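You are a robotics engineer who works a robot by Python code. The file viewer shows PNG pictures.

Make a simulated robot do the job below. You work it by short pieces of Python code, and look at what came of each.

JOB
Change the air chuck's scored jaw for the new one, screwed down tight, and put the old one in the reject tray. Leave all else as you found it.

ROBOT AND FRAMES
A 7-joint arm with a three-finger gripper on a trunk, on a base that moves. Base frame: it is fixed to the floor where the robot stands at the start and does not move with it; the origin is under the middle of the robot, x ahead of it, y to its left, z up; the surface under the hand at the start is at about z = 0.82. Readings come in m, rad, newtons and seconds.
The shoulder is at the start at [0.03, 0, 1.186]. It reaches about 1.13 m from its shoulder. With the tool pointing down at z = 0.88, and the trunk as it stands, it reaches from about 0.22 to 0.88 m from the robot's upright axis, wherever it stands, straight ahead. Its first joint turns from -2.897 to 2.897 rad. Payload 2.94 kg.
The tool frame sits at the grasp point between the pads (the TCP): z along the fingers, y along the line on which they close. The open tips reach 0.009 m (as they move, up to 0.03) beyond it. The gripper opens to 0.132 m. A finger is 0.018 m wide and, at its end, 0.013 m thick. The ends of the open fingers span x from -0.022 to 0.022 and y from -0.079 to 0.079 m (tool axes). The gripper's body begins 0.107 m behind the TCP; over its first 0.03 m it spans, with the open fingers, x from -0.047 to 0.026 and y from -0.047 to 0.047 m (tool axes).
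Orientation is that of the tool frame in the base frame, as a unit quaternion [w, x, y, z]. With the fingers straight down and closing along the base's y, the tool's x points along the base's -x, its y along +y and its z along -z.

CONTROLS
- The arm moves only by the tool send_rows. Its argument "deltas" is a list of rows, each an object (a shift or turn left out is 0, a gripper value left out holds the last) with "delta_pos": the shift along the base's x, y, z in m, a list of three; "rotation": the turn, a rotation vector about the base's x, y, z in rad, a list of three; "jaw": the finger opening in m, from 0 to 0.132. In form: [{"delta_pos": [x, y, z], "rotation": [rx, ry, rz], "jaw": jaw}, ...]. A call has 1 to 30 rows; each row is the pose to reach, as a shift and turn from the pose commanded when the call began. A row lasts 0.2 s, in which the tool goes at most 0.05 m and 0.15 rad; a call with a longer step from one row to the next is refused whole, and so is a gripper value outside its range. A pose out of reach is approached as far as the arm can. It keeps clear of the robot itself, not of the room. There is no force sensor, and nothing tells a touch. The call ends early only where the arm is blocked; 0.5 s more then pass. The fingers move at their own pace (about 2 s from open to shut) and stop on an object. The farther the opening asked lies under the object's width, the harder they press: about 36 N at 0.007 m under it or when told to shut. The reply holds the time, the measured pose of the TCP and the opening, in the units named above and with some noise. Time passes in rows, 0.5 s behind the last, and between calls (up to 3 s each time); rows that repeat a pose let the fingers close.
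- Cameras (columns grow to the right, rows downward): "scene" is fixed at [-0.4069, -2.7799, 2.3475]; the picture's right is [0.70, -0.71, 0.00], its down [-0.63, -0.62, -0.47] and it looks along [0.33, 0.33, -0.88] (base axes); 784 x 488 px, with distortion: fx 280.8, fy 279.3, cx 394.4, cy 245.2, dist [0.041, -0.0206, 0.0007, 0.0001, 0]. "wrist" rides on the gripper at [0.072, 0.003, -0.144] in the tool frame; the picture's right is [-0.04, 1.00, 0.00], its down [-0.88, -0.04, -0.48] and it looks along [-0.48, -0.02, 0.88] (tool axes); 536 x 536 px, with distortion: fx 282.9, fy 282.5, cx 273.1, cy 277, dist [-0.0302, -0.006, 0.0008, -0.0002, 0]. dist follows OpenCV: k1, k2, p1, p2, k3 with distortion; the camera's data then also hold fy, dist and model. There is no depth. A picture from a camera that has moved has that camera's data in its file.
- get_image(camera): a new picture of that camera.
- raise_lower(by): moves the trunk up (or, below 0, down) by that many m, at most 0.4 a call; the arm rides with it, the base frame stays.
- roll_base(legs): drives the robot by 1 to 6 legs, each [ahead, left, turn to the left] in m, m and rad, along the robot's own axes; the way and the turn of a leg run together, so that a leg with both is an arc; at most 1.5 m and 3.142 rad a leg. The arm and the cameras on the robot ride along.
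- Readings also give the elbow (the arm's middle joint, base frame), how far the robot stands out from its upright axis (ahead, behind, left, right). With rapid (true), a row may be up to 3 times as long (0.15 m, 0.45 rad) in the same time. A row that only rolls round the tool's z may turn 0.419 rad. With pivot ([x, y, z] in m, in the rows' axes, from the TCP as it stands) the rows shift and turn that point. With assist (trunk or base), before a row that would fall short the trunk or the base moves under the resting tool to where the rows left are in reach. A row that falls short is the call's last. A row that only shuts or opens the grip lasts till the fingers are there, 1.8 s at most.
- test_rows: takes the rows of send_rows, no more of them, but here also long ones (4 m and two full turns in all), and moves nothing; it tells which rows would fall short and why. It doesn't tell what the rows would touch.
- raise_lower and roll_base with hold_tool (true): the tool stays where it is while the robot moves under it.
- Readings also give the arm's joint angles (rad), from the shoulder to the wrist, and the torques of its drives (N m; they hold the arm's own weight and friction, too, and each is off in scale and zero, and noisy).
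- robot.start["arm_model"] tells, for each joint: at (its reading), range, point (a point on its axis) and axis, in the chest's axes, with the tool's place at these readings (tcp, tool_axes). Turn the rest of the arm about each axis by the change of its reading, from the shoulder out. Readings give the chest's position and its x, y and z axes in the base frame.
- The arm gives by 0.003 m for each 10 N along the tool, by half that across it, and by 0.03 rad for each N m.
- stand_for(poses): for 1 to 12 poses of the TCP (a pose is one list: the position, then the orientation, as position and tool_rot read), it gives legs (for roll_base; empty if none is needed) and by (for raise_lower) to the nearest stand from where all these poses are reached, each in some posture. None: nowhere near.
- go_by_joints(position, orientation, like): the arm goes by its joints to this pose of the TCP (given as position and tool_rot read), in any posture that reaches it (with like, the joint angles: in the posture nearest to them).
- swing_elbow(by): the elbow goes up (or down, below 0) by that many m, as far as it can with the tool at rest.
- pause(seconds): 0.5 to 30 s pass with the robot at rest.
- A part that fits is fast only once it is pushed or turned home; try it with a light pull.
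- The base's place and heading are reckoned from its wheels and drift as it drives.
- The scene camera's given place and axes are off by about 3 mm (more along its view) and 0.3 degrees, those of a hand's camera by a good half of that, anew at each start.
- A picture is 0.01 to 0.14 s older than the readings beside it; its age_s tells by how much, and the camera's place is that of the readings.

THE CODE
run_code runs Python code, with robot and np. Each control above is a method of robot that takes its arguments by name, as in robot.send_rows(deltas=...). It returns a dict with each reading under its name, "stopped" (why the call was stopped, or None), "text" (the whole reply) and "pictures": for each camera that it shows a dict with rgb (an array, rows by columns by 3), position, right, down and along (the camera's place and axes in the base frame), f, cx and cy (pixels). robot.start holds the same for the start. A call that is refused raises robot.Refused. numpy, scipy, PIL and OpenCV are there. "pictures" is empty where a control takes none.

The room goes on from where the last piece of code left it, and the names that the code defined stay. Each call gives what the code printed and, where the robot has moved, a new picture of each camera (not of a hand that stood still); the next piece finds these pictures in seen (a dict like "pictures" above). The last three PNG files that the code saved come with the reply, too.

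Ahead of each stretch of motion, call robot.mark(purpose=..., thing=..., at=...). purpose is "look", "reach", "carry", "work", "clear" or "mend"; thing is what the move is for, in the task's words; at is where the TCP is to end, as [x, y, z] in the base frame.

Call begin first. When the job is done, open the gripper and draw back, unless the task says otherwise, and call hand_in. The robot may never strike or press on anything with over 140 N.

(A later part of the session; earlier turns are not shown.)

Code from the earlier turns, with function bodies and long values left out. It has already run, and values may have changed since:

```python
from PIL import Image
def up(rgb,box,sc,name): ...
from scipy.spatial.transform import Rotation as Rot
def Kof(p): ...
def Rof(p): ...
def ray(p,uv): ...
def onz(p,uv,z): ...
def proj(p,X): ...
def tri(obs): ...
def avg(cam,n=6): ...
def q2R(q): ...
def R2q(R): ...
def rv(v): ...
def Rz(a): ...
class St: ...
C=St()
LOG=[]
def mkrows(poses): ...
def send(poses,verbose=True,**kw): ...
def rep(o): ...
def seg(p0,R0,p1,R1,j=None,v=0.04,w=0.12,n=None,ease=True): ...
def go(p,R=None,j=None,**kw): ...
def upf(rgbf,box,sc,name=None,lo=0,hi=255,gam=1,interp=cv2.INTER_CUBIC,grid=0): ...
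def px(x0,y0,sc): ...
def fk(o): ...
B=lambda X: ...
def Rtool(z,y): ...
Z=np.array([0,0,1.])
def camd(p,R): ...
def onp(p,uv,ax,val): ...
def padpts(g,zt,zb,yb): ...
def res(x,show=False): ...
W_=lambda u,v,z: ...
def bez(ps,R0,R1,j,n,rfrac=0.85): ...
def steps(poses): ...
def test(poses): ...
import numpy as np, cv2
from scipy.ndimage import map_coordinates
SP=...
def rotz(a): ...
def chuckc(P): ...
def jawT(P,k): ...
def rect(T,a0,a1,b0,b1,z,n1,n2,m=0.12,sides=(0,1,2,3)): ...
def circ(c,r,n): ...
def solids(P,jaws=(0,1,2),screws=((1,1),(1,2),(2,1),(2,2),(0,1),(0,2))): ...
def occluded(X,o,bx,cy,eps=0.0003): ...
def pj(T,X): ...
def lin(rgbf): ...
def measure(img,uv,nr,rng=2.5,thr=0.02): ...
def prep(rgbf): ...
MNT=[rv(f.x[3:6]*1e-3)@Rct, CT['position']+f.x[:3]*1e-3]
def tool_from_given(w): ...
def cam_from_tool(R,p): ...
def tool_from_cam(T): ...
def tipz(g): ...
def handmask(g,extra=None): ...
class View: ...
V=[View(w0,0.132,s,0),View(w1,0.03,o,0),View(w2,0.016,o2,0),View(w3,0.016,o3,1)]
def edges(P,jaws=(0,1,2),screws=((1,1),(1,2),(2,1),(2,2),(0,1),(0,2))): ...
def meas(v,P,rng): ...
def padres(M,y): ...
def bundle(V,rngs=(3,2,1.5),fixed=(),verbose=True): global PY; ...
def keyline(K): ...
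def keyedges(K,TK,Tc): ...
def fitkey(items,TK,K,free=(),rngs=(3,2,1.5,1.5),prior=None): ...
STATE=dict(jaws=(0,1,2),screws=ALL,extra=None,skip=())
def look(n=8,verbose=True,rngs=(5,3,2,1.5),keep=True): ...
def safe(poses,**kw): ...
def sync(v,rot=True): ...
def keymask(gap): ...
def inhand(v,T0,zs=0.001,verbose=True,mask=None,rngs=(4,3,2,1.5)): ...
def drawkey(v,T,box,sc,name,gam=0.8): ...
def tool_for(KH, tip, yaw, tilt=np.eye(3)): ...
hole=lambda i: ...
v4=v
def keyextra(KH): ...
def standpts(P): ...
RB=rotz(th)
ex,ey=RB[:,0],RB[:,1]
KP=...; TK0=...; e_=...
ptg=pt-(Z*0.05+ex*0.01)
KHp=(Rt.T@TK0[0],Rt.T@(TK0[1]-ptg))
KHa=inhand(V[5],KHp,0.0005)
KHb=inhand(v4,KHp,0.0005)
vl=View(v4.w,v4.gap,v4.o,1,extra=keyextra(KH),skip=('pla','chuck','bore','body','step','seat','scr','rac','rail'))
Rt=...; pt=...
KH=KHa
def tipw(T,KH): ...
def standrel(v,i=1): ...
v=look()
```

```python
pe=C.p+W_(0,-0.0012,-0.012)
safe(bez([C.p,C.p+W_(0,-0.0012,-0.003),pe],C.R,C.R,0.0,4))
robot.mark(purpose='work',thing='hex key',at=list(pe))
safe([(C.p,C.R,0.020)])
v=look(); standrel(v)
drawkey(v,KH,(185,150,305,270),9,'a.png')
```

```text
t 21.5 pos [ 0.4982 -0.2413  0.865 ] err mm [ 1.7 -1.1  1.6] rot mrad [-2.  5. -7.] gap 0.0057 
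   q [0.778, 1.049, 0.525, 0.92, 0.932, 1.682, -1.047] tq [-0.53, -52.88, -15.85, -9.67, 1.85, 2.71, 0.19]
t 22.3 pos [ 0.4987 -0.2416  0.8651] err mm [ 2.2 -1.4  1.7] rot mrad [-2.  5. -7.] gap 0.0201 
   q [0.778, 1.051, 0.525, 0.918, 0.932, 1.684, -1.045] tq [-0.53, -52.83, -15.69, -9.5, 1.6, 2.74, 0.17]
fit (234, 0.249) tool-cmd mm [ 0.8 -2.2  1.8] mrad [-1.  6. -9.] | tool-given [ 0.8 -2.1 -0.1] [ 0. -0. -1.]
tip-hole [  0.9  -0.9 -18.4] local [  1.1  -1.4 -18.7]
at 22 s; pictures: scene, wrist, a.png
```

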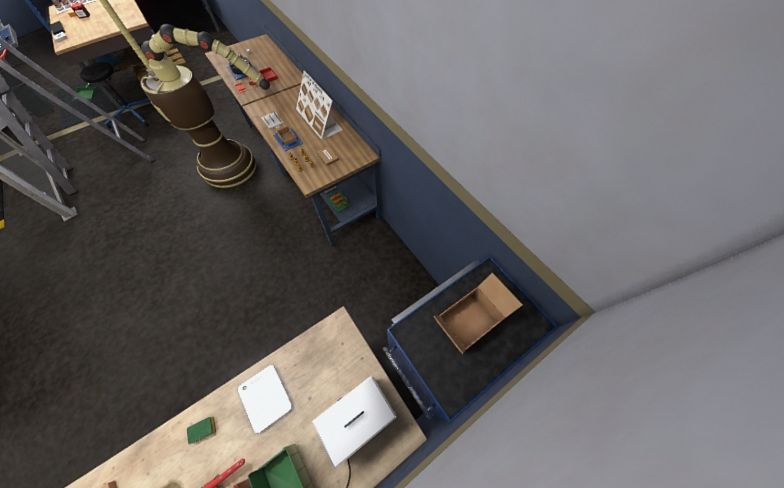

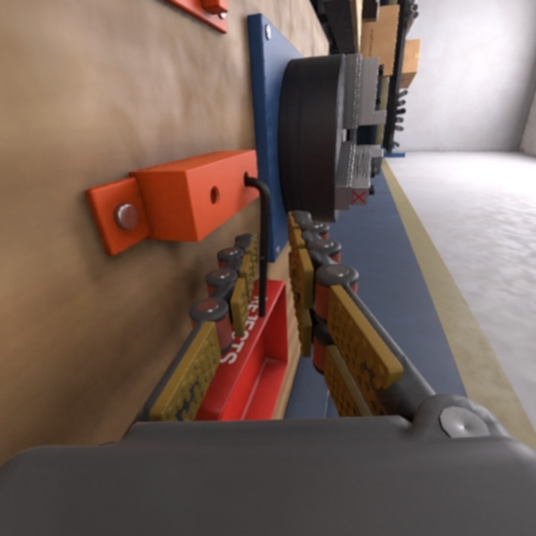

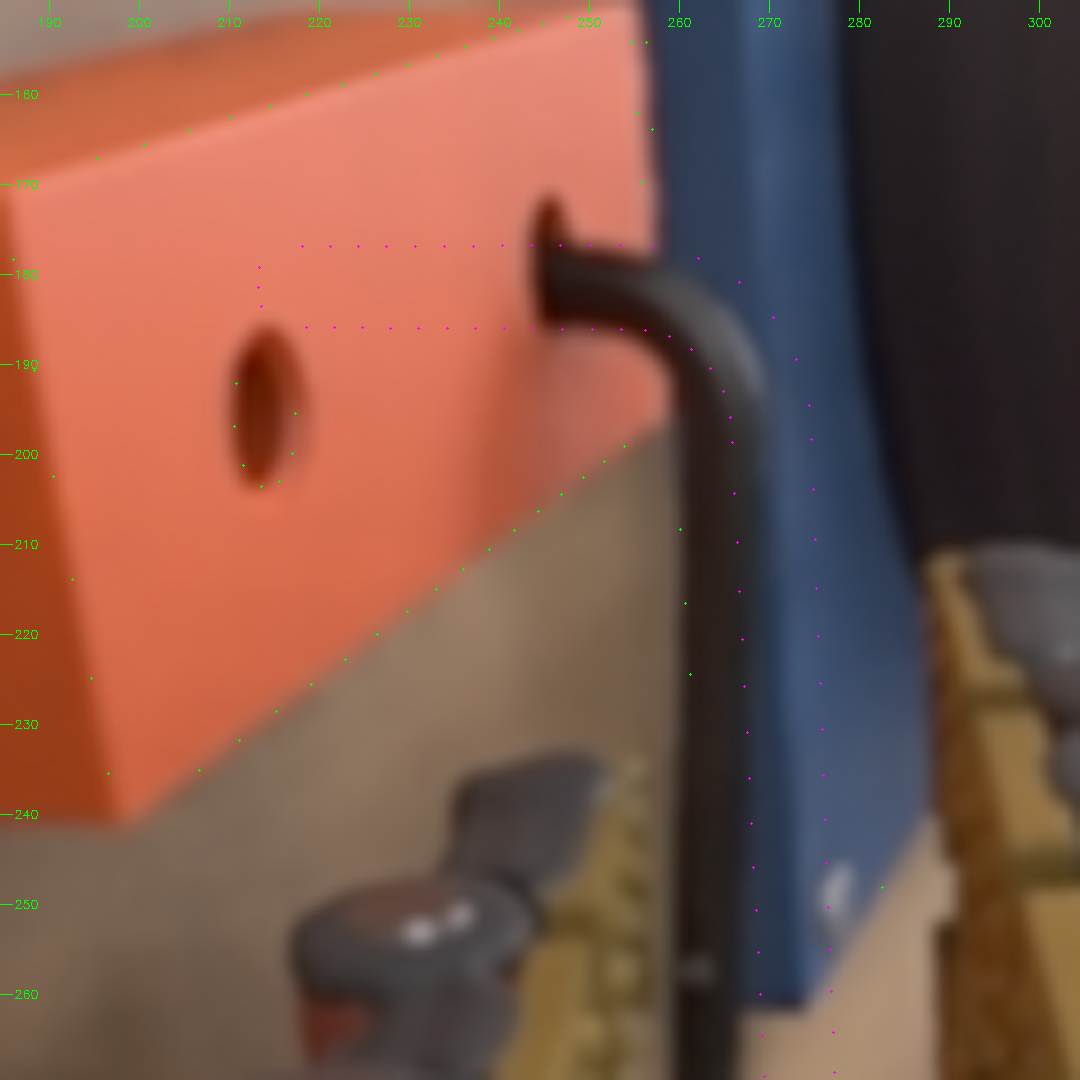

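```python
m=np.zeros((536,536),np.uint8); m[:,:249]=1; m[:,284:]=1; m[318:]=1
Rt,pt=v.tool
T0=(rv(ey*0.05)@Rt@KH[0],pt+Rt@KH[1]-Z*0.003)
pr=lambda T:[*((T[1]+T[0][:,2]*0.012-hole(1))[:2]/0.0005),(T[0][:,2]@ey)/0.02,(T[0][:,0]@ey-0.012)/0.02]
TKs,_,n_,e_=fitkey([(v.img,v.T,m)],T0,KP,prior=pr,rngs=(5,3,2,1.5))
print(n_,e_,B(TKs[1]-hole(1)),RB.T@TKs[0])
v.draw(SP,(225,160,305,330),7,'a.png',pts=keyedges(KP,TKs,v.T)[0])
```

```text
[65] 0.45 [ 0.0019 -0.0001  0.0117] [[-0.9959  0.0137 -0.0898]
 [ 0.0138  0.9999 -0.0011]
 [ 0.0897 -0.0023 -0.996 ]]
at 22 s; pictures: a.png
```

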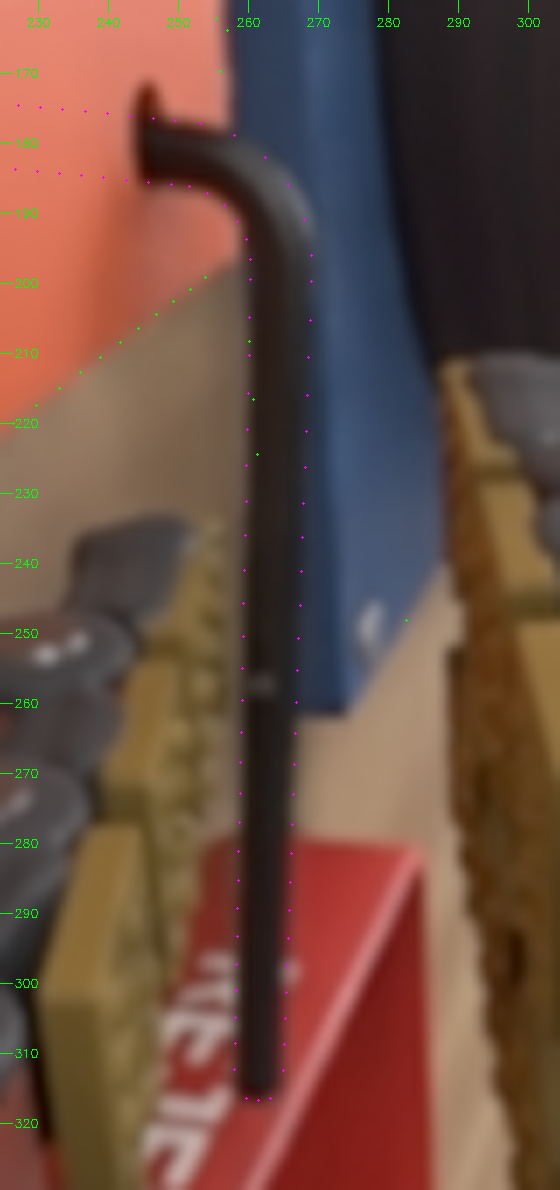

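```python
sync(v)
Gk=TKs[1]-TKs[0][:,0]*0.040
Rg_=TKs[0]; 
loc0=C.R.T@(Gk-C.p); loc1=np.array([0,0,0.017]); print(loc0)
a=Rot.from_matrix(Rg_@C.R.T).as_rotvec(); n=15; path=[]
ss=lambda t:(lambda t:t*t*(3-2*t))(min(1,max(0,t)))
for i in range(1,n+1):
    t=ss(i/n); R=rv(a*t)@C.R; u=ss(i/n*2.5); path.append((Gk-R@(loc0+(loc1-loc0)*u),R,0.020 if i<n-2 else 0.012))
print(steps(path))
robot.mark(purpose='reach',thing='hex key',at=list(path[-1][0]))
safe(path)
STATE['extra']=keyextra((np.eye(3),np.array([.04,0,.017])))
v=look()
v.draw(SP,(220,150,320,330),6,'a.png',pts=keyedges(KP,TKs,v.T)[0])
```

```text
[ 0.0002 -0.0058  0.0236]
(np.float64(0.0022151757584463645), np.float64(0.13054274751402428))
t 25.8 pos [ 0.5035 -0.2204  0.8697] err mm [ 1.1  1.4 -0.6] rot mrad [0. 2. 6.] gap 0.0119 
   q [0.372, 0.476, 0.642, 1.34, -0.024, 0.768, -0.168] tq [-0.21, -43.06, -16.82, -11.73, 0.14, 0.43, 0.14]
fit (104, 0.166) tool-cmd mm [-0.   1.  -0.6] mrad [ 2. -3.  4.] | tool-given [-0.6  0.5 -0.4] [-2. -5.  4.]
at 26 s; pictures: scene, wrist, a.png
```

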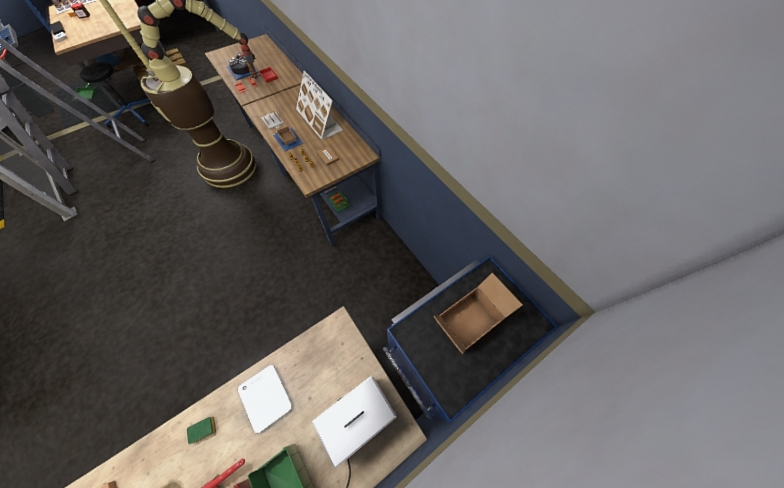

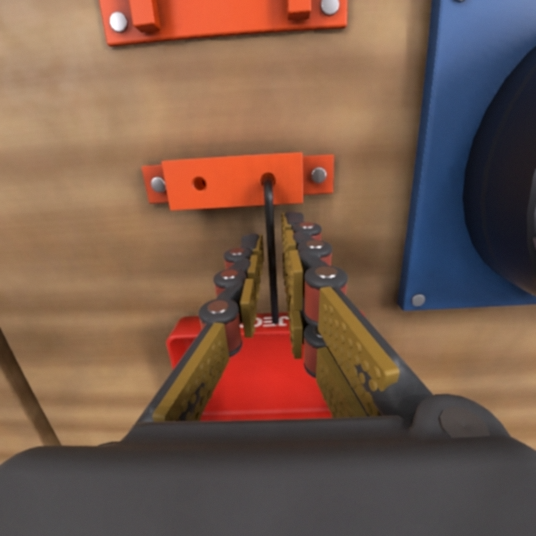

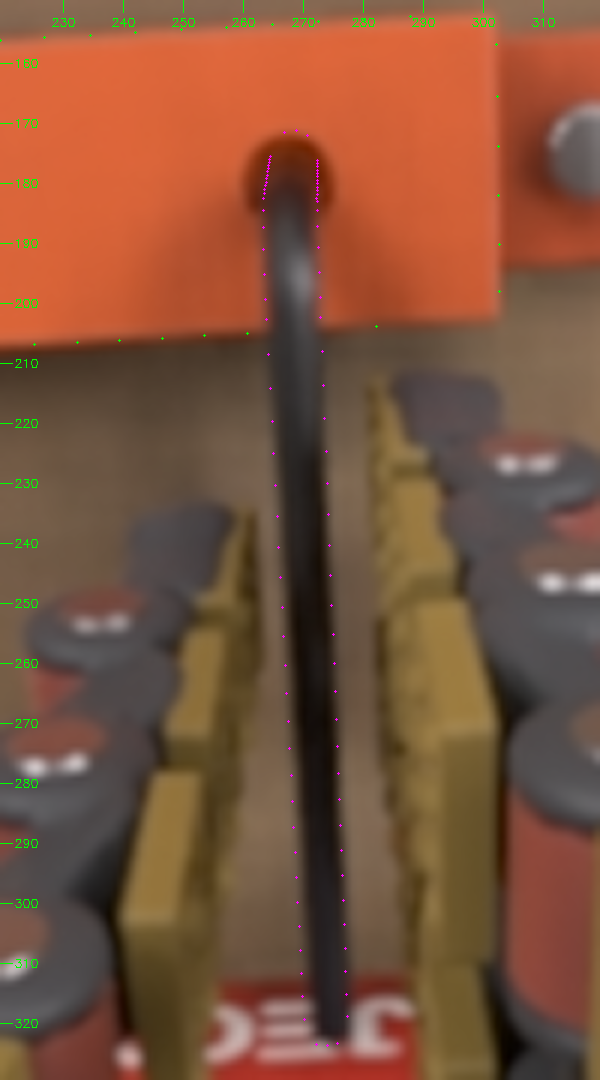

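```python
m2=np.zeros((536,536),np.uint8); m2[:186]=1
m1=m.copy(); m1[:,:251]=1
pr=lambda T:[*((T[1]+T[0][:,2]*0.012-hole(1))[:2]/0.001),(T[0][:,2]@ey)/0.03]
TKs,_,n_,e_=fitkey([(V[-2].img,V[-2].T,m1),(v.img,v.T,m2)],TKs,KP,prior=pr,rngs=(3,2,1.5))
print(n_,e_,B(TKs[1]-hole(1)),RB.T@TKs[0])
Rt,pt=v.tool; KH=(Rt.T@TKs[0],Rt.T@(TKs[1]-pt)); print(KH)
dy=(KH[1]-KH[0][:,0]*0.04)[1]; print(dy)
pg=C.p+C.R[:,1]*dy
safe([(pg,C.R,0.012),(pg,C.R,0.0)])
KH=(KH[0],KH[1]-np.array([0,dy,0]))
v=look()
Rt,pt=v.tool; print('gripped',Rt.T@(TKs[1]-pt))
robot.mark(purpose='carry',thing='hex key',at=list(pg+Z*0.04))
up_=(Z*0.5-C.R[:,2]*0.5)
safe(seg(C.p,C.R,pg+up_*0.040,C.R,0.0,n=5))
v=look()
KH1=inhand(v,KH,0.0005,mask=np.r_[np.zeros((212,536),np.uint8),np.ones((324,536),np.uint8)])
drawkey(v,KH1,(240,155,300,235),14,'a.png')
```

```text
[63, 62] 0.7 [ 0.0019 -0.0001  0.0118] [[-0.9957  0.0057 -0.0926]
 [ 0.0061  1.     -0.0037]
 [ 0.0926 -0.0042 -0.9957]]
(array([[ 1.    ,  0.0034,  0.0058],
       [-0.0034,  1.    , -0.0051],
       [-0.0058,  0.005 ,  1.    ]]), array([ 0.0399, -0.0009,  0.0163]))
-0.0007901621681718547
t 27.0 pos [ 0.5027 -0.2213  0.8704] err mm [0.4 1.2 0.1] rot mrad [0. 2. 6.] gap 0.0049 
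   q [0.374, 0.475, 0.642, 1.34, -0.023, 0.77, -0.169] tq [-0.92, -44.32, -16.69, -11.2, 0.04, 0.33, 0.16]
fit (106, 0.2) tool-cmd mm [-0.1  0.8  0.5] mrad [ 2. -3.  4.] | tool-given [-0.2 -0.1 -0.3] [-4. -6.  3.]
gripped [0.0397 0.0001 0.0173]
t 28.3 pos [ 0.5038 -0.2214  0.9111] err mm [-0.2  1.4  0.9] rot mrad [0. 2. 6.] gap 0.0049 
   q [0.374, 0.424, 0.616, 1.356, -0.021, 0.831, -0.171] tq [-0.32, -41.71, -17.32, -12.46, 0.08, 0.38, 0.17]
fit (131, 0.181) tool-cmd mm [-0.5  1.2 -0.1] mrad [ 1. -1.  3.] | tool-given [ 0.7 -1.5 -0.3] [-5. -4.  2.]
key in hand: corner [36.9 -0.4 16.4] short dir [ 0.005 -0.008  1.   ] long [ 1.    -0.008 -0.005] tip [37.1 -0.6 49.2] [38] 0.26
at 28 s; pictures: scene, wrist, a.png
```

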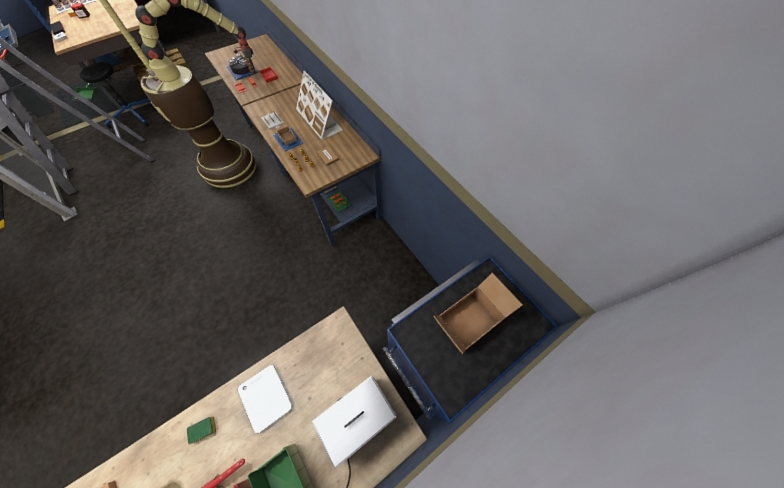

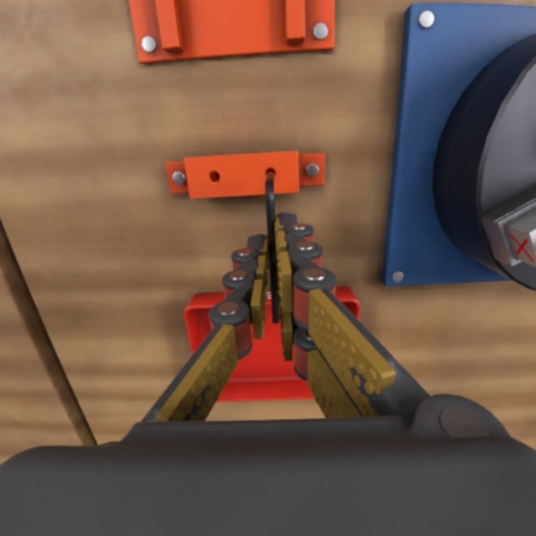

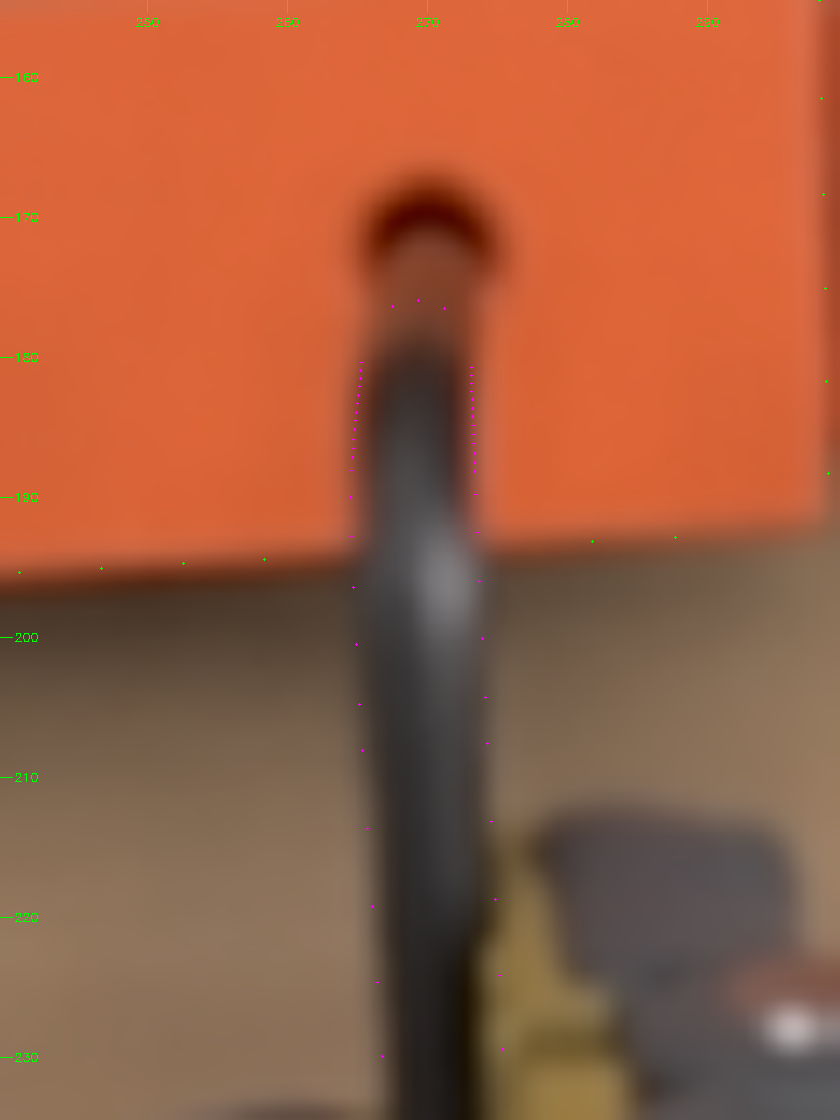

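```python
KH=(np.eye(3)@rv([0,0.005,0]),np.array([0.0398,-0.0001,0.0168]))
print(pj(MNT,[KH[1]+KH[0]@np.array([0.0029,0,KP['Ls']]),KH[1]+KH[0]@np.array([-KP['Ll'],0,-0.0029])]))
def scr(i,k=0,z=None):
    R,t=jawT(SP,k); return R@np.array([SP['r%d'%i],0,SP['zh'] if z is None else z])+t
def rectify(v,c,half=0.008,N=320,img=None):
    g=np.linspace(-half,half,N);Xg,Yg=np.meshgrid(g,g,indexing='ij')   # rows: +x (down), columns: +y (right)
    uv=pj(v.T,np.c_[c[0]+Xg.ravel(),c[1]+Yg.ravel(),np.full(N*N,c[2])])
    im=v.img if img is None else img
    return np.stack([map_coordinates(im[k],[uv[:,1],uv[:,0]],order=3,prefilter=False,mode='nearest').reshape(N,N) for k in range(3)],-1)*255
def harm(v,c,rs=(1.5,2,2.5,3,3.5,4)):
    a=np.arange(120)*2*np.pi/120;out=[]
    for r_ in rs:
        uv=pj(v.T,c+r_*1e-3*np.c_[np.cos(a),np.sin(a),0*a]);I=np.mean([map_coordinates(v.img[k],[uv[:,1],uv[:,0]],order=3,prefilter=False) for k in range(3)],0)*255
        h=[2*np.mean(I*np.exp(1j*k*a)) for k in (4,5,6,7)]
        out.append('r%.1f m%.0f h4-7 %s corner(dark) %.0f'%(r_,I.mean(),np.abs(h).round(2),np.rad2deg(np.angle(-h[2])/6)%60))
    print('\n'.join(out))
tiles=[]
for k,i in ((0,2),(0,1),(1,1),(1,2),(2,1)):
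    c=scr(i,k);print(k,i);harm(V[1],c)
    a=rectify(V[1],c);tiles.append((np.clip((a-10)/70,0,1)*255).astype(np.uint8))
Image.fromarray(np.hstack(tiles)).save('a.png')
```

```text
[[269.6331 170.5412]
 [275.6429 323.5396]]
0 2
r1.5 m24 h4-7 [0.3  0.04 0.12 0.03] corner(dark) 3
r2.0 m26 h4-7 [0.81 0.1  0.6  0.24] corner(dark) 3
r2.5 m31 h4-7 [1.2  0.48 1.25 0.62] corner(dark) 4
r3.0 m40 h4-7 [1.51 0.72 1.46 0.71] corner(dark) 4
r3.5 m49 h4-7 [1.35 0.52 1.28 0.55] corner(dark) 4
r4.0 m59 h4-7 [0.32 0.4  1.88 0.43] corner(dark) 1
0 1
r1.5 m25 h4-7 [0.19 0.05 0.15 0.07] corner(dark) 52
r2.0 m26 h4-7 [0.28 0.46 0.38 0.14] corner(dark) 1
r2.5 m31 h4-7 [0.87 1.24 0.67 0.25] corner(dark) 4
r3.0 m39 h4-7 [1.69 1.61 0.75 0.33] corner(dark) 7
r3.5 m46 h4-7 [2.   0.85 0.85 0.61] corner(dark) 15
r4.0 m56 h4-7 [1.   0.31 1.14 1.06] corner(dark) 16
1 1
r1.5 m27 h4-7 [0.53 0.17 0.1  0.12] corner(dark) 50
r2.0 m29 h4-7 [1.25 0.3  0.39 0.33] corner(dark) 51
r2.5 m37 h4-7 [1.75 0.33 0.64 0.53] corner(dark) 49
r3.0 m51 h4-7 [2.18 0.5  0.82 0.66] corner(dark) 44
r3.5 m62 h4-7 [2.12 0.6  0.61 0.38] corner(dark) 36
r4.0 m71 h4-7 [2.95 0.58 1.   1.16] corner(dark) 20
1 2
r1.5 m23 h4-7 [0.2  0.09 0.03 0.11] corner(dark) 42
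r2.0 m29 h4-7 [0.72 0.26 0.27 0.39] corner(dark) 54
r2.5 m41 h4-7 [1.12 0.45 0.21 0.56] corner(dark) 56
r3.0 m55 h4-7 [1.88 0.72 0.22 0.6 ] corner(dark) 36
r3.5 m65 h4-7 [2.74 1.06 0.69 0.26] corner(dark) 25
r4.0 m72 h4-7 [4.41 1.69 2.33 0.68] corner(dark) 14
2 1
r1.5 m26 h4-7 [0.23 0.24 0.06 0.14] corner(dark) 48
r2.0 m27 h4-7 [0.97 0.46 0.56 0.57] corner(dark) 50
r2.5 m36 h4-7 [1.2  0.8  1.16 1.  ] corner(dark) 55
r3.0 m52 h4-7 [1.88 0.81 0.93 0.59] corner(dark) 58
r3.5 m66 h4-7 [2.31 0.39 0.48 0.05] corner(dark) 53
r4.0 m74 h4-7 [1.51 1.13 0.47 0.39] corner(dark) 11
at 28 s; pictures: a.png
```

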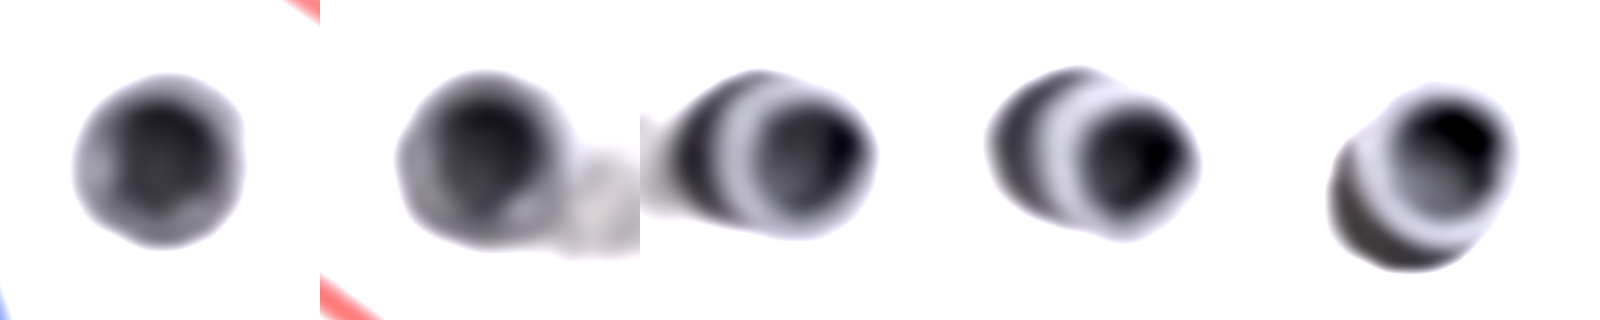

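```python
sync(v)
STATE['extra']=keyextra(KH)
yaw=np.deg2rad(184)
p1,R1=tool_for(KH,scr(2)+np.array([0.0,-0.009,0.007]),yaw)
path=bez([C.p,C.p+Z*0.07,p1+np.array([0,-0.06,0.012]),p1],C.R,R1,0.0,10)
print(steps(path),[np.round(p+R@(KH[1]+KH[0][:,2]*KP['Ls']),3).tolist() for p,R,_ in path])
robot.mark(purpose='carry',thing='hex key',at=list(p1))
safe(path)
v=look(20)
print('tip-scr',(tipw(v.T,KH)-scr(2))*1e3)
tiles=[]
for k,i in ((0,2),(0,1)):
    c=scr(i,k);print(k,i);harm(v,c)
    a=rectify(v,c,N=500);tiles.append((np.clip((a-10)/70,0,1)*255).astype(np.uint8))
Image.fromarray(np.hstack(tiles)).save('b.png')
drawkey(v,KH,(240,110,400,230),7,'a.png')
```

```text
(np.float64(0.02952391847299803), np.float64(0.04822173244003907)) [[0.46, -0.214, 0.87], [0.462, -0.213, 0.884], [0.468, -0.207, 0.901], [0.478, -0.193, 0.916], [0.491, -0.173, 0.927], [0.504, -0.149, 0.933], [0.514, -0.124, 0.934], [0.519, -0.104, 0.933], [0.521, -0.09, 0.931], [0.521, -0.085, 0.93]]
t 31.3 pos [ 0.5624 -0.0816  0.9789] err mm [ 1.7  0.1 -0.6] rot mrad [2. 5. 0.] gap 0.0049 
   q [0.134, 0.332, 0.578, 1.381, 0.005, 0.846, -0.208] tq [-0.56, -41.3, -17.25, -13.87, 0.14, -0.07, 0.19]
fit (379, 0.188) tool-cmd mm [ 1.1 -0.7 -0.9] mrad [ 3.  6. -1.] | tool-given [-0.2 -0.8 -0.2] [-0. -1.  2.]
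tip-scr [ 0.7638 -9.4685  6.3511]
0 2
r1.5 m23 h4-7 [0.03 0.11 0.07 0.03] corner(dark) 3
r2.0 m24 h4-7 [0.2  0.44 0.33 0.07] corner(dark) 6
r2.5 m30 h4-7 [0.83 1.06 0.67 0.19] corner(dark) 7
r3.0 m38 h4-7 [1.43 1.24 0.82 0.15] corner(dark) 8
r3.5 m46 h4-7 [2.04 0.95 0.87 0.21] corner(dark) 11
r4.0 m54 h4-7 [2.31 0.74 0.87 0.04] corner(dark) 16
0 1
r1.5 m24 h4-7 [0.21 0.23 0.18 0.02] corner(dark) 4
r2.0 m27 h4-7 [0.37 0.56 0.44 0.17] corner(dark) 4
r2.5 m32 h4-7 [0.81 0.81 0.68 0.5 ] corner(dark) 4
r3.0 m41 h4-7 [1.4  0.87 0.76 0.72] corner(dark) 5
r3.5 m48 h4-7 [2.32 0.71 0.7  0.67] corner(dark) 4
r4.0 m54 h4-7 [2.95 0.63 1.13 0.21] corner(dark) 4
at 31 s; pictures: scene, wrist, b.png, a.png
```

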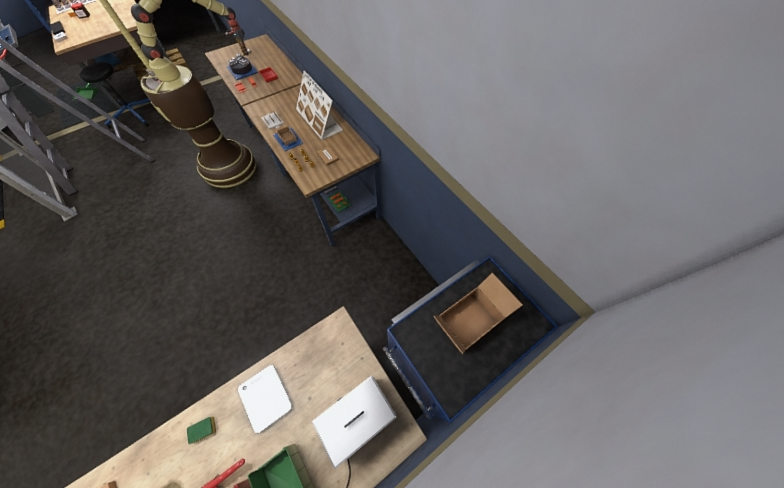

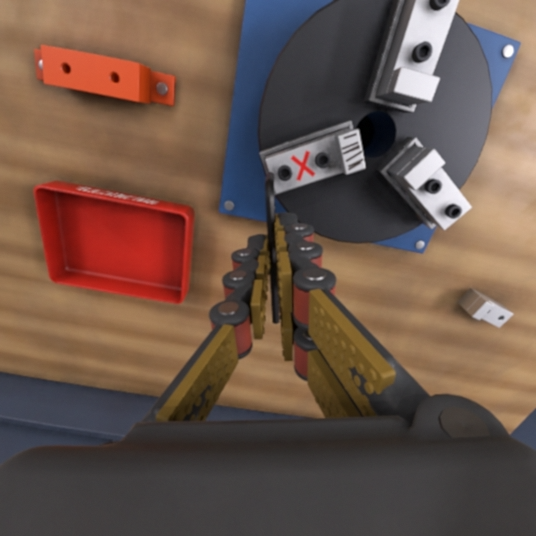

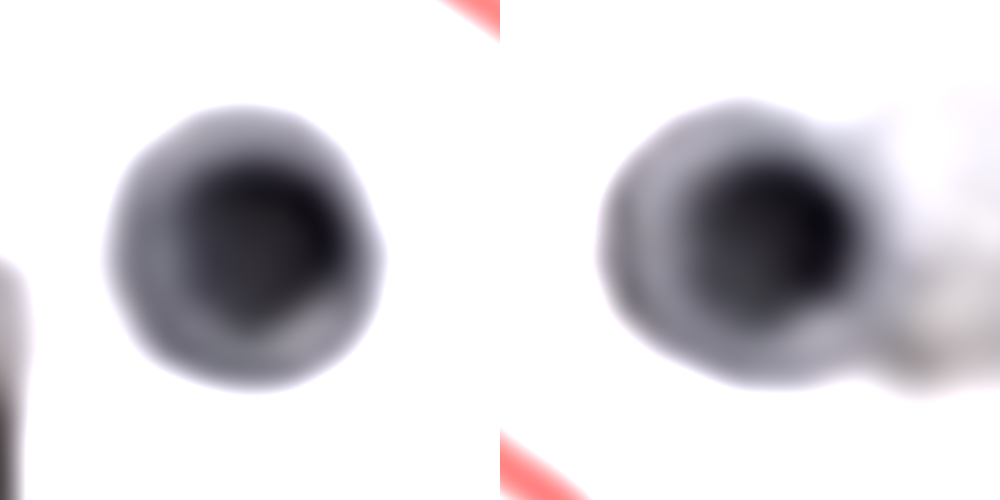

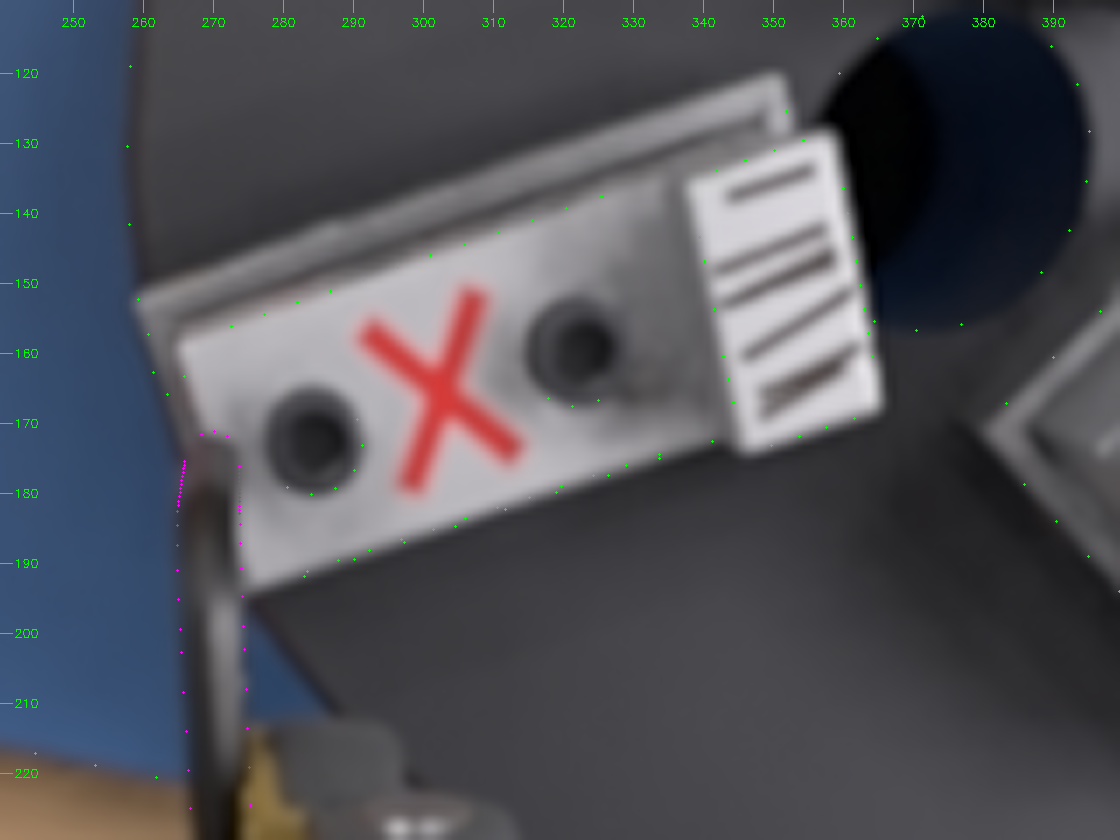

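```python
sync(v)
yaw=np.deg2rad(185)
p1,R1=tool_for(KH,scr(2)+np.array([0.0,0,0.002]),yaw)
robot.mark(purpose='carry',thing='hex key',at=list(p1-Z*0.005))
safe(bez([C.p,p1+Z*0.004,p1],C.R,R1,0.0,3))
v=look(10)
print('tip-scr',(tipw(v.T,KH)-scr(2))*1e3, v.tool[0]@KH[0][:,2])
drawkey(v,KH,(240,140,320,210),12,'a.png')
```

```text
t 32.3 pos [ 0.5604 -0.0704  0.9756] err mm [-0.3  1.6  1.1] rot mrad [-4.  3. -5.] gap 0.0049 
   q [0.115, 0.325, 0.586, 1.391, -0.002, 0.831, -0.201] tq [-0.17, -41.23, -17.28, -13.11, 0.24, -0.12, 0.16]
fit (375, 0.168) tool-cmd mm [-0.7  0.1  0.3] mrad [-1.  5. -3.] | tool-given [-0.8 -0.6 -0.4] [1. 1. 2.]
tip-scr [-0.9571  0.147   2.5308] [-0.0046 -0.001  -1.    ]
at 32 s; pictures: scene, wrist, a.png
```

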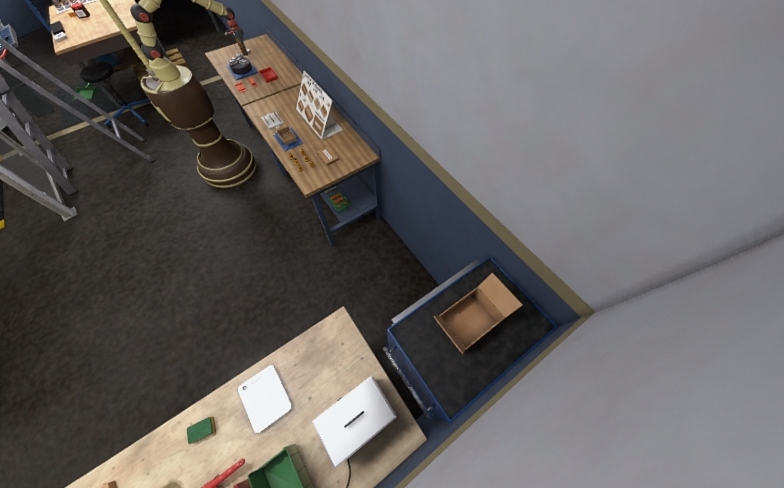

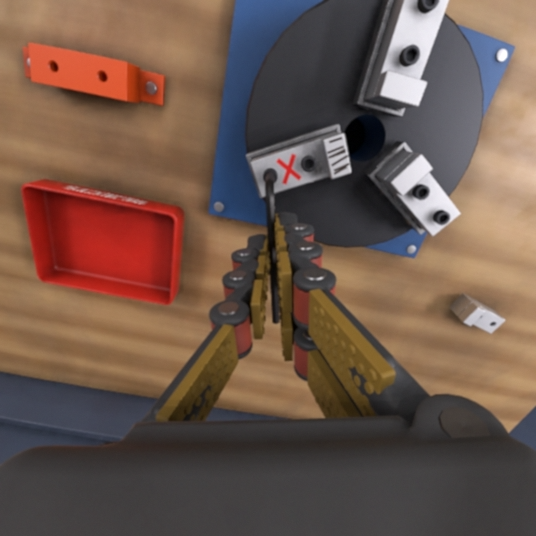

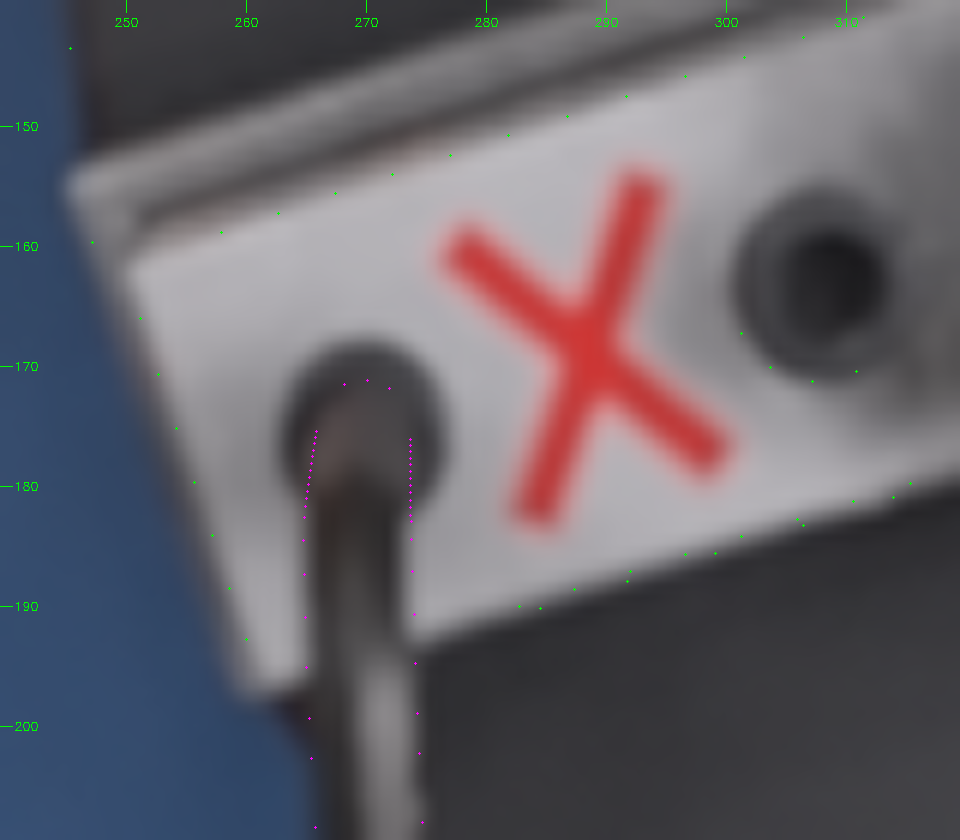

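```python
robot.mark(purpose='work',thing="scored jaw's outer screw",at=list(C.p-Z*0.0055))
d=np.array([0.0006,-0.0001,0])
safe([(C.p+d-Z*0.0012,C.R,0.0),(C.p+d-Z*0.0035,C.R,0.0),(C.p+d-Z*0.0055,C.R,0.0)])
v=look(10)
print('tip-scr',(tipw(v.T,KH)-scr(2))*1e3)
drawkey(v,KH,(240,140,320,210),12,'a.png')
```

```text
t 33.3 pos [ 0.562  -0.0709  0.9735] err mm [0.7 1.2 4.5] rot mrad [-2.  3.  3.] gap 0.0049 
   q [0.115, 0.33, 0.586, 1.389, -0.003, 0.827, -0.206] tq [-0.42, -35.19, -14.81, -11.43, 0.19, -0.6, 0.13]
fit (367, 0.165) tool-cmd mm [-0.7  0.2  4.1] mrad [-2.  3.  2.] | tool-given [0.5 0.1 0.2] [1. 2. 2.]
tip-scr [-0.2356 -0.0691  0.7451]
at 33 s; pictures: scene, wrist, a.png
```

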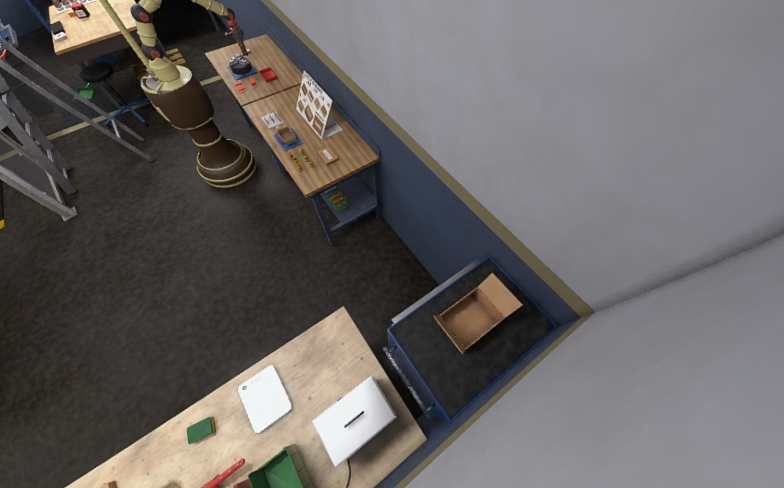

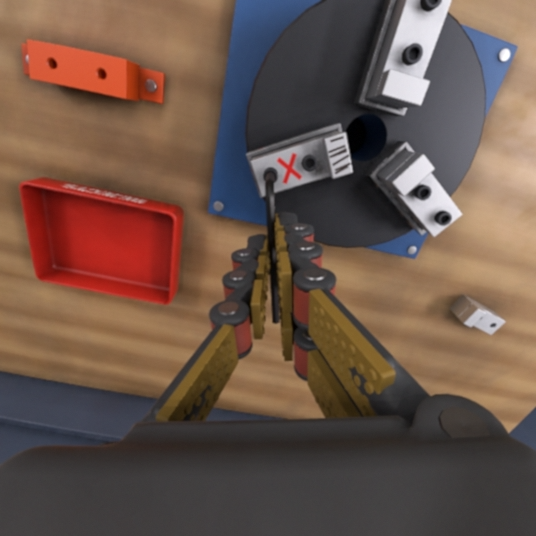

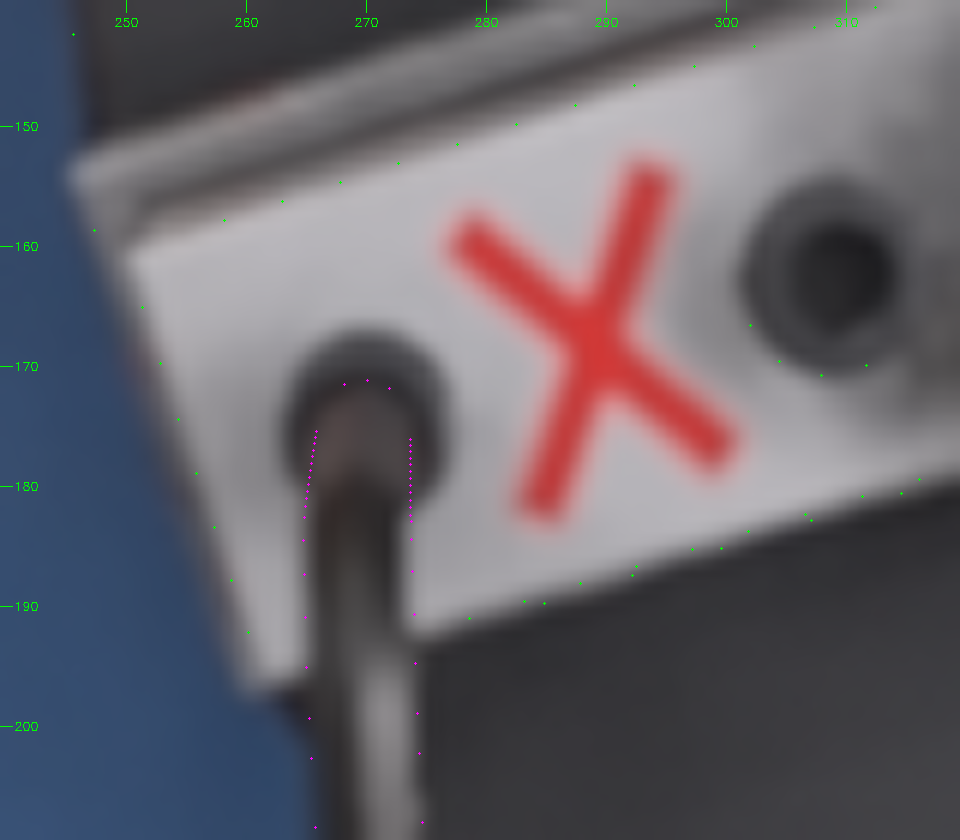

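```python
def about(c,ang,dz=0,n=None,j=0.0,w=0.14,off=None):
    if n is None: n=max(1,int(np.ceil(abs(ang)/w)))
    c=np.array(c,float);off=np.zeros(3) if off is None else np.array(off)
    return [(c+Rz(ang*i/n)@(C.p-c)+Z*dz*i/n+off*i/n,Rz(ang*i/n)@C.R,j) for i in range(1,n+1)]
def ctip(): return C.p+C.R@(KH[1]+KH[0][:,2]*KP['Ls'])
def yawof(R): return np.rad2deg(np.arctan2(R[1,0],R[0,0]))%360
for k in range(4):
    o=safe(about(ctip(),np.deg2rad(8),dz=0.001 if k==0 else 0))
    ez=o['position'][2]-C.p[2]
    if ez<0.0018 and o['joint torques'][1]<-38.5: break
v=look(10)
print('yaw',yawof(v.tool[0]),'tip-scr',(tipw(v.T,KH)-scr(2))*1e3)
drawkey(v,KH,(240,140,320,210),12,'a.png')
```

```text
t 34.0 pos [ 0.5614 -0.0648  0.9736] err mm [1.  1.8 3.6] rot mrad [-3.  3.  2.] gap 0.0049 
   q [0.106, 0.33, 0.586, 1.391, -0.002, 0.829, -0.333] tq [-0.64, -36.97, -15.17, -11.67, 0.18, -0.68, 0.17]
t 34.5 pos [ 0.5603 -0.0596  0.9737] err mm [1.5 1.7 3.7] rot mrad [-3.  2. -2.] gap 0.0049 
   q [0.101, 0.325, 0.588, 1.396, 0.002, 0.826, -0.466] tq [-0.12, -34.15, -14.52, -10.89, -0.14, -0.27, 0.27]
t 35.1 pos [ 0.5567 -0.0563  0.9723] err mm [0.3 0.  2.3] rot mrad [-10.   0.  -3.] gap 0.0049 
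   q [0.089, 0.314, 0.593, 1.408, -0.005, 0.817, -0.59] tq [-0.54, -35.69, -14.58, -10.82, 0.23, -0.13, 0.24]
t 35.7 pos [ 0.5546 -0.0499  0.974 ] err mm [1.2 1.8 4. ] rot mrad [-10.  -7.   1.] gap 0.0049 
   q [0.082, 0.302, 0.599, 1.422, -0.003, 0.803, -0.731] tq [0.93, -34.56, -14.14, -9.99, -0.14, 0.39, 0.2]
fit (307, 0.188) tool-cmd mm [-0.6  0.4  3. ] mrad [-7. -5.  3.] | tool-given [ 0.  -0.9 -0. ] [ 0. -0.  2.]
yaw 217.17436704370604 tip-scr [ 0.3402 -0.1926  0.5088]
at 36 s; pictures: scene, wrist, a.png
```

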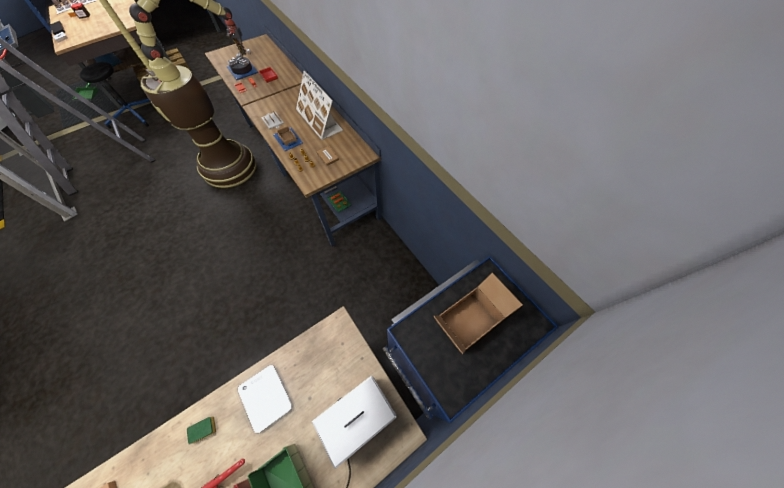

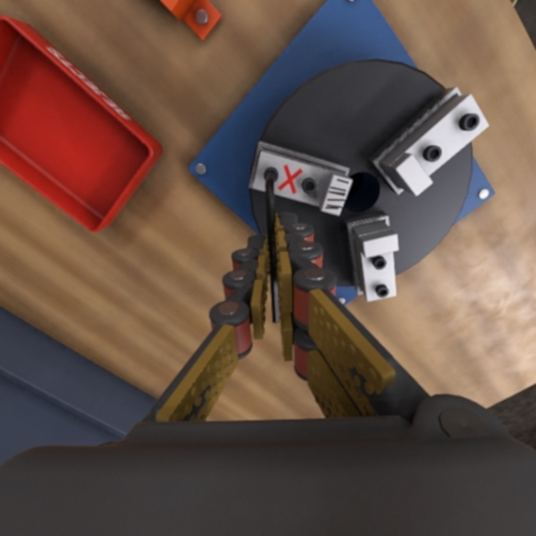

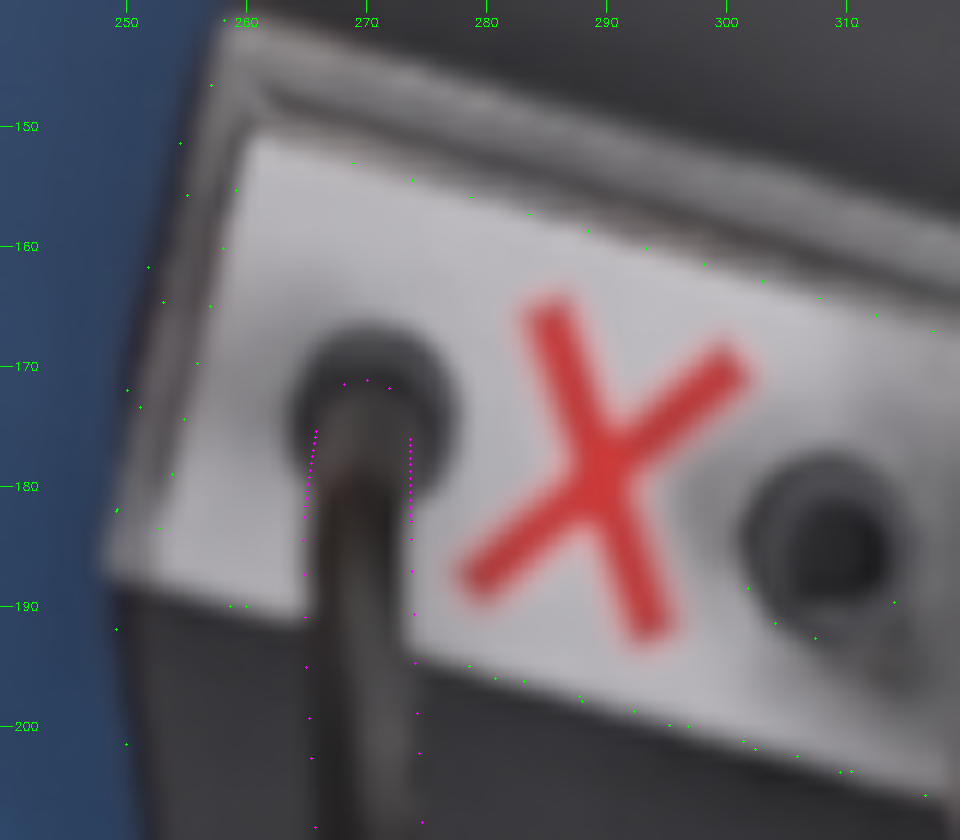

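```python
for zh in (0.005,0.006):
    pass
def headpts(k,i,h):
    c=scr(i,k,SP['zb']);return np.vstack([circ(c,0.005,24)[0],circ(c+Z*h,0.005,24)[0]])
a=v4.draw(SP,(335,160,365,205),22,None,pts=np.vstack([headpts(0,2,0.006),headpts(0,1,0.006)]))
b=V[1].draw(SP,(352,0,388,36),27,None,pts=headpts(2,1,0.006),gam=0.6)
H=max(a.shape[0],b.shape[0]);pad=lambda x:np.pad(x,((0,H-x.shape[0]),(0,0),(0,0)))
Image.fromarray(np.hstack([pad(a),pad(b)])).save('a.png')
v.draw(SP,(415,105,485,170),16,'b.png',pts=np.vstack([headpts(2,1,0.006),headpts(2,2,0.006)]),gam=0.6)
for L in LOG[-7:]: print(L[0],L[3]['joint torques'])
```

```text
[ 0.5607 -0.0817  0.9795] [-0.56, -41.3, -17.25, -13.87, 0.14, -0.07, 0.19]
[ 0.5607 -0.072   0.9745] [-0.17, -41.23, -17.28, -13.11, 0.24, -0.12, 0.16]
[ 0.5613 -0.0721  0.969 ] [-0.42, -35.19, -14.81, -11.43, 0.19, -0.6, 0.13]
[ 0.5604 -0.0666  0.97  ] [-0.64, -36.97, -15.17, -11.67, 0.18, -0.68, 0.17]
[ 0.5588 -0.0613  0.97  ] [-0.12, -34.15, -14.52, -10.89, -0.14, -0.27, 0.27]
[ 0.5564 -0.0563  0.97  ] [-0.54, -35.69, -14.58, -10.82, 0.23, -0.13, 0.24]
[ 0.5534 -0.0517  0.97  ] [0.93, -34.56, -14.14, -9.99, -0.14, 0.39, 0.2]
at 36 s; pictures: a.png, b.png
```

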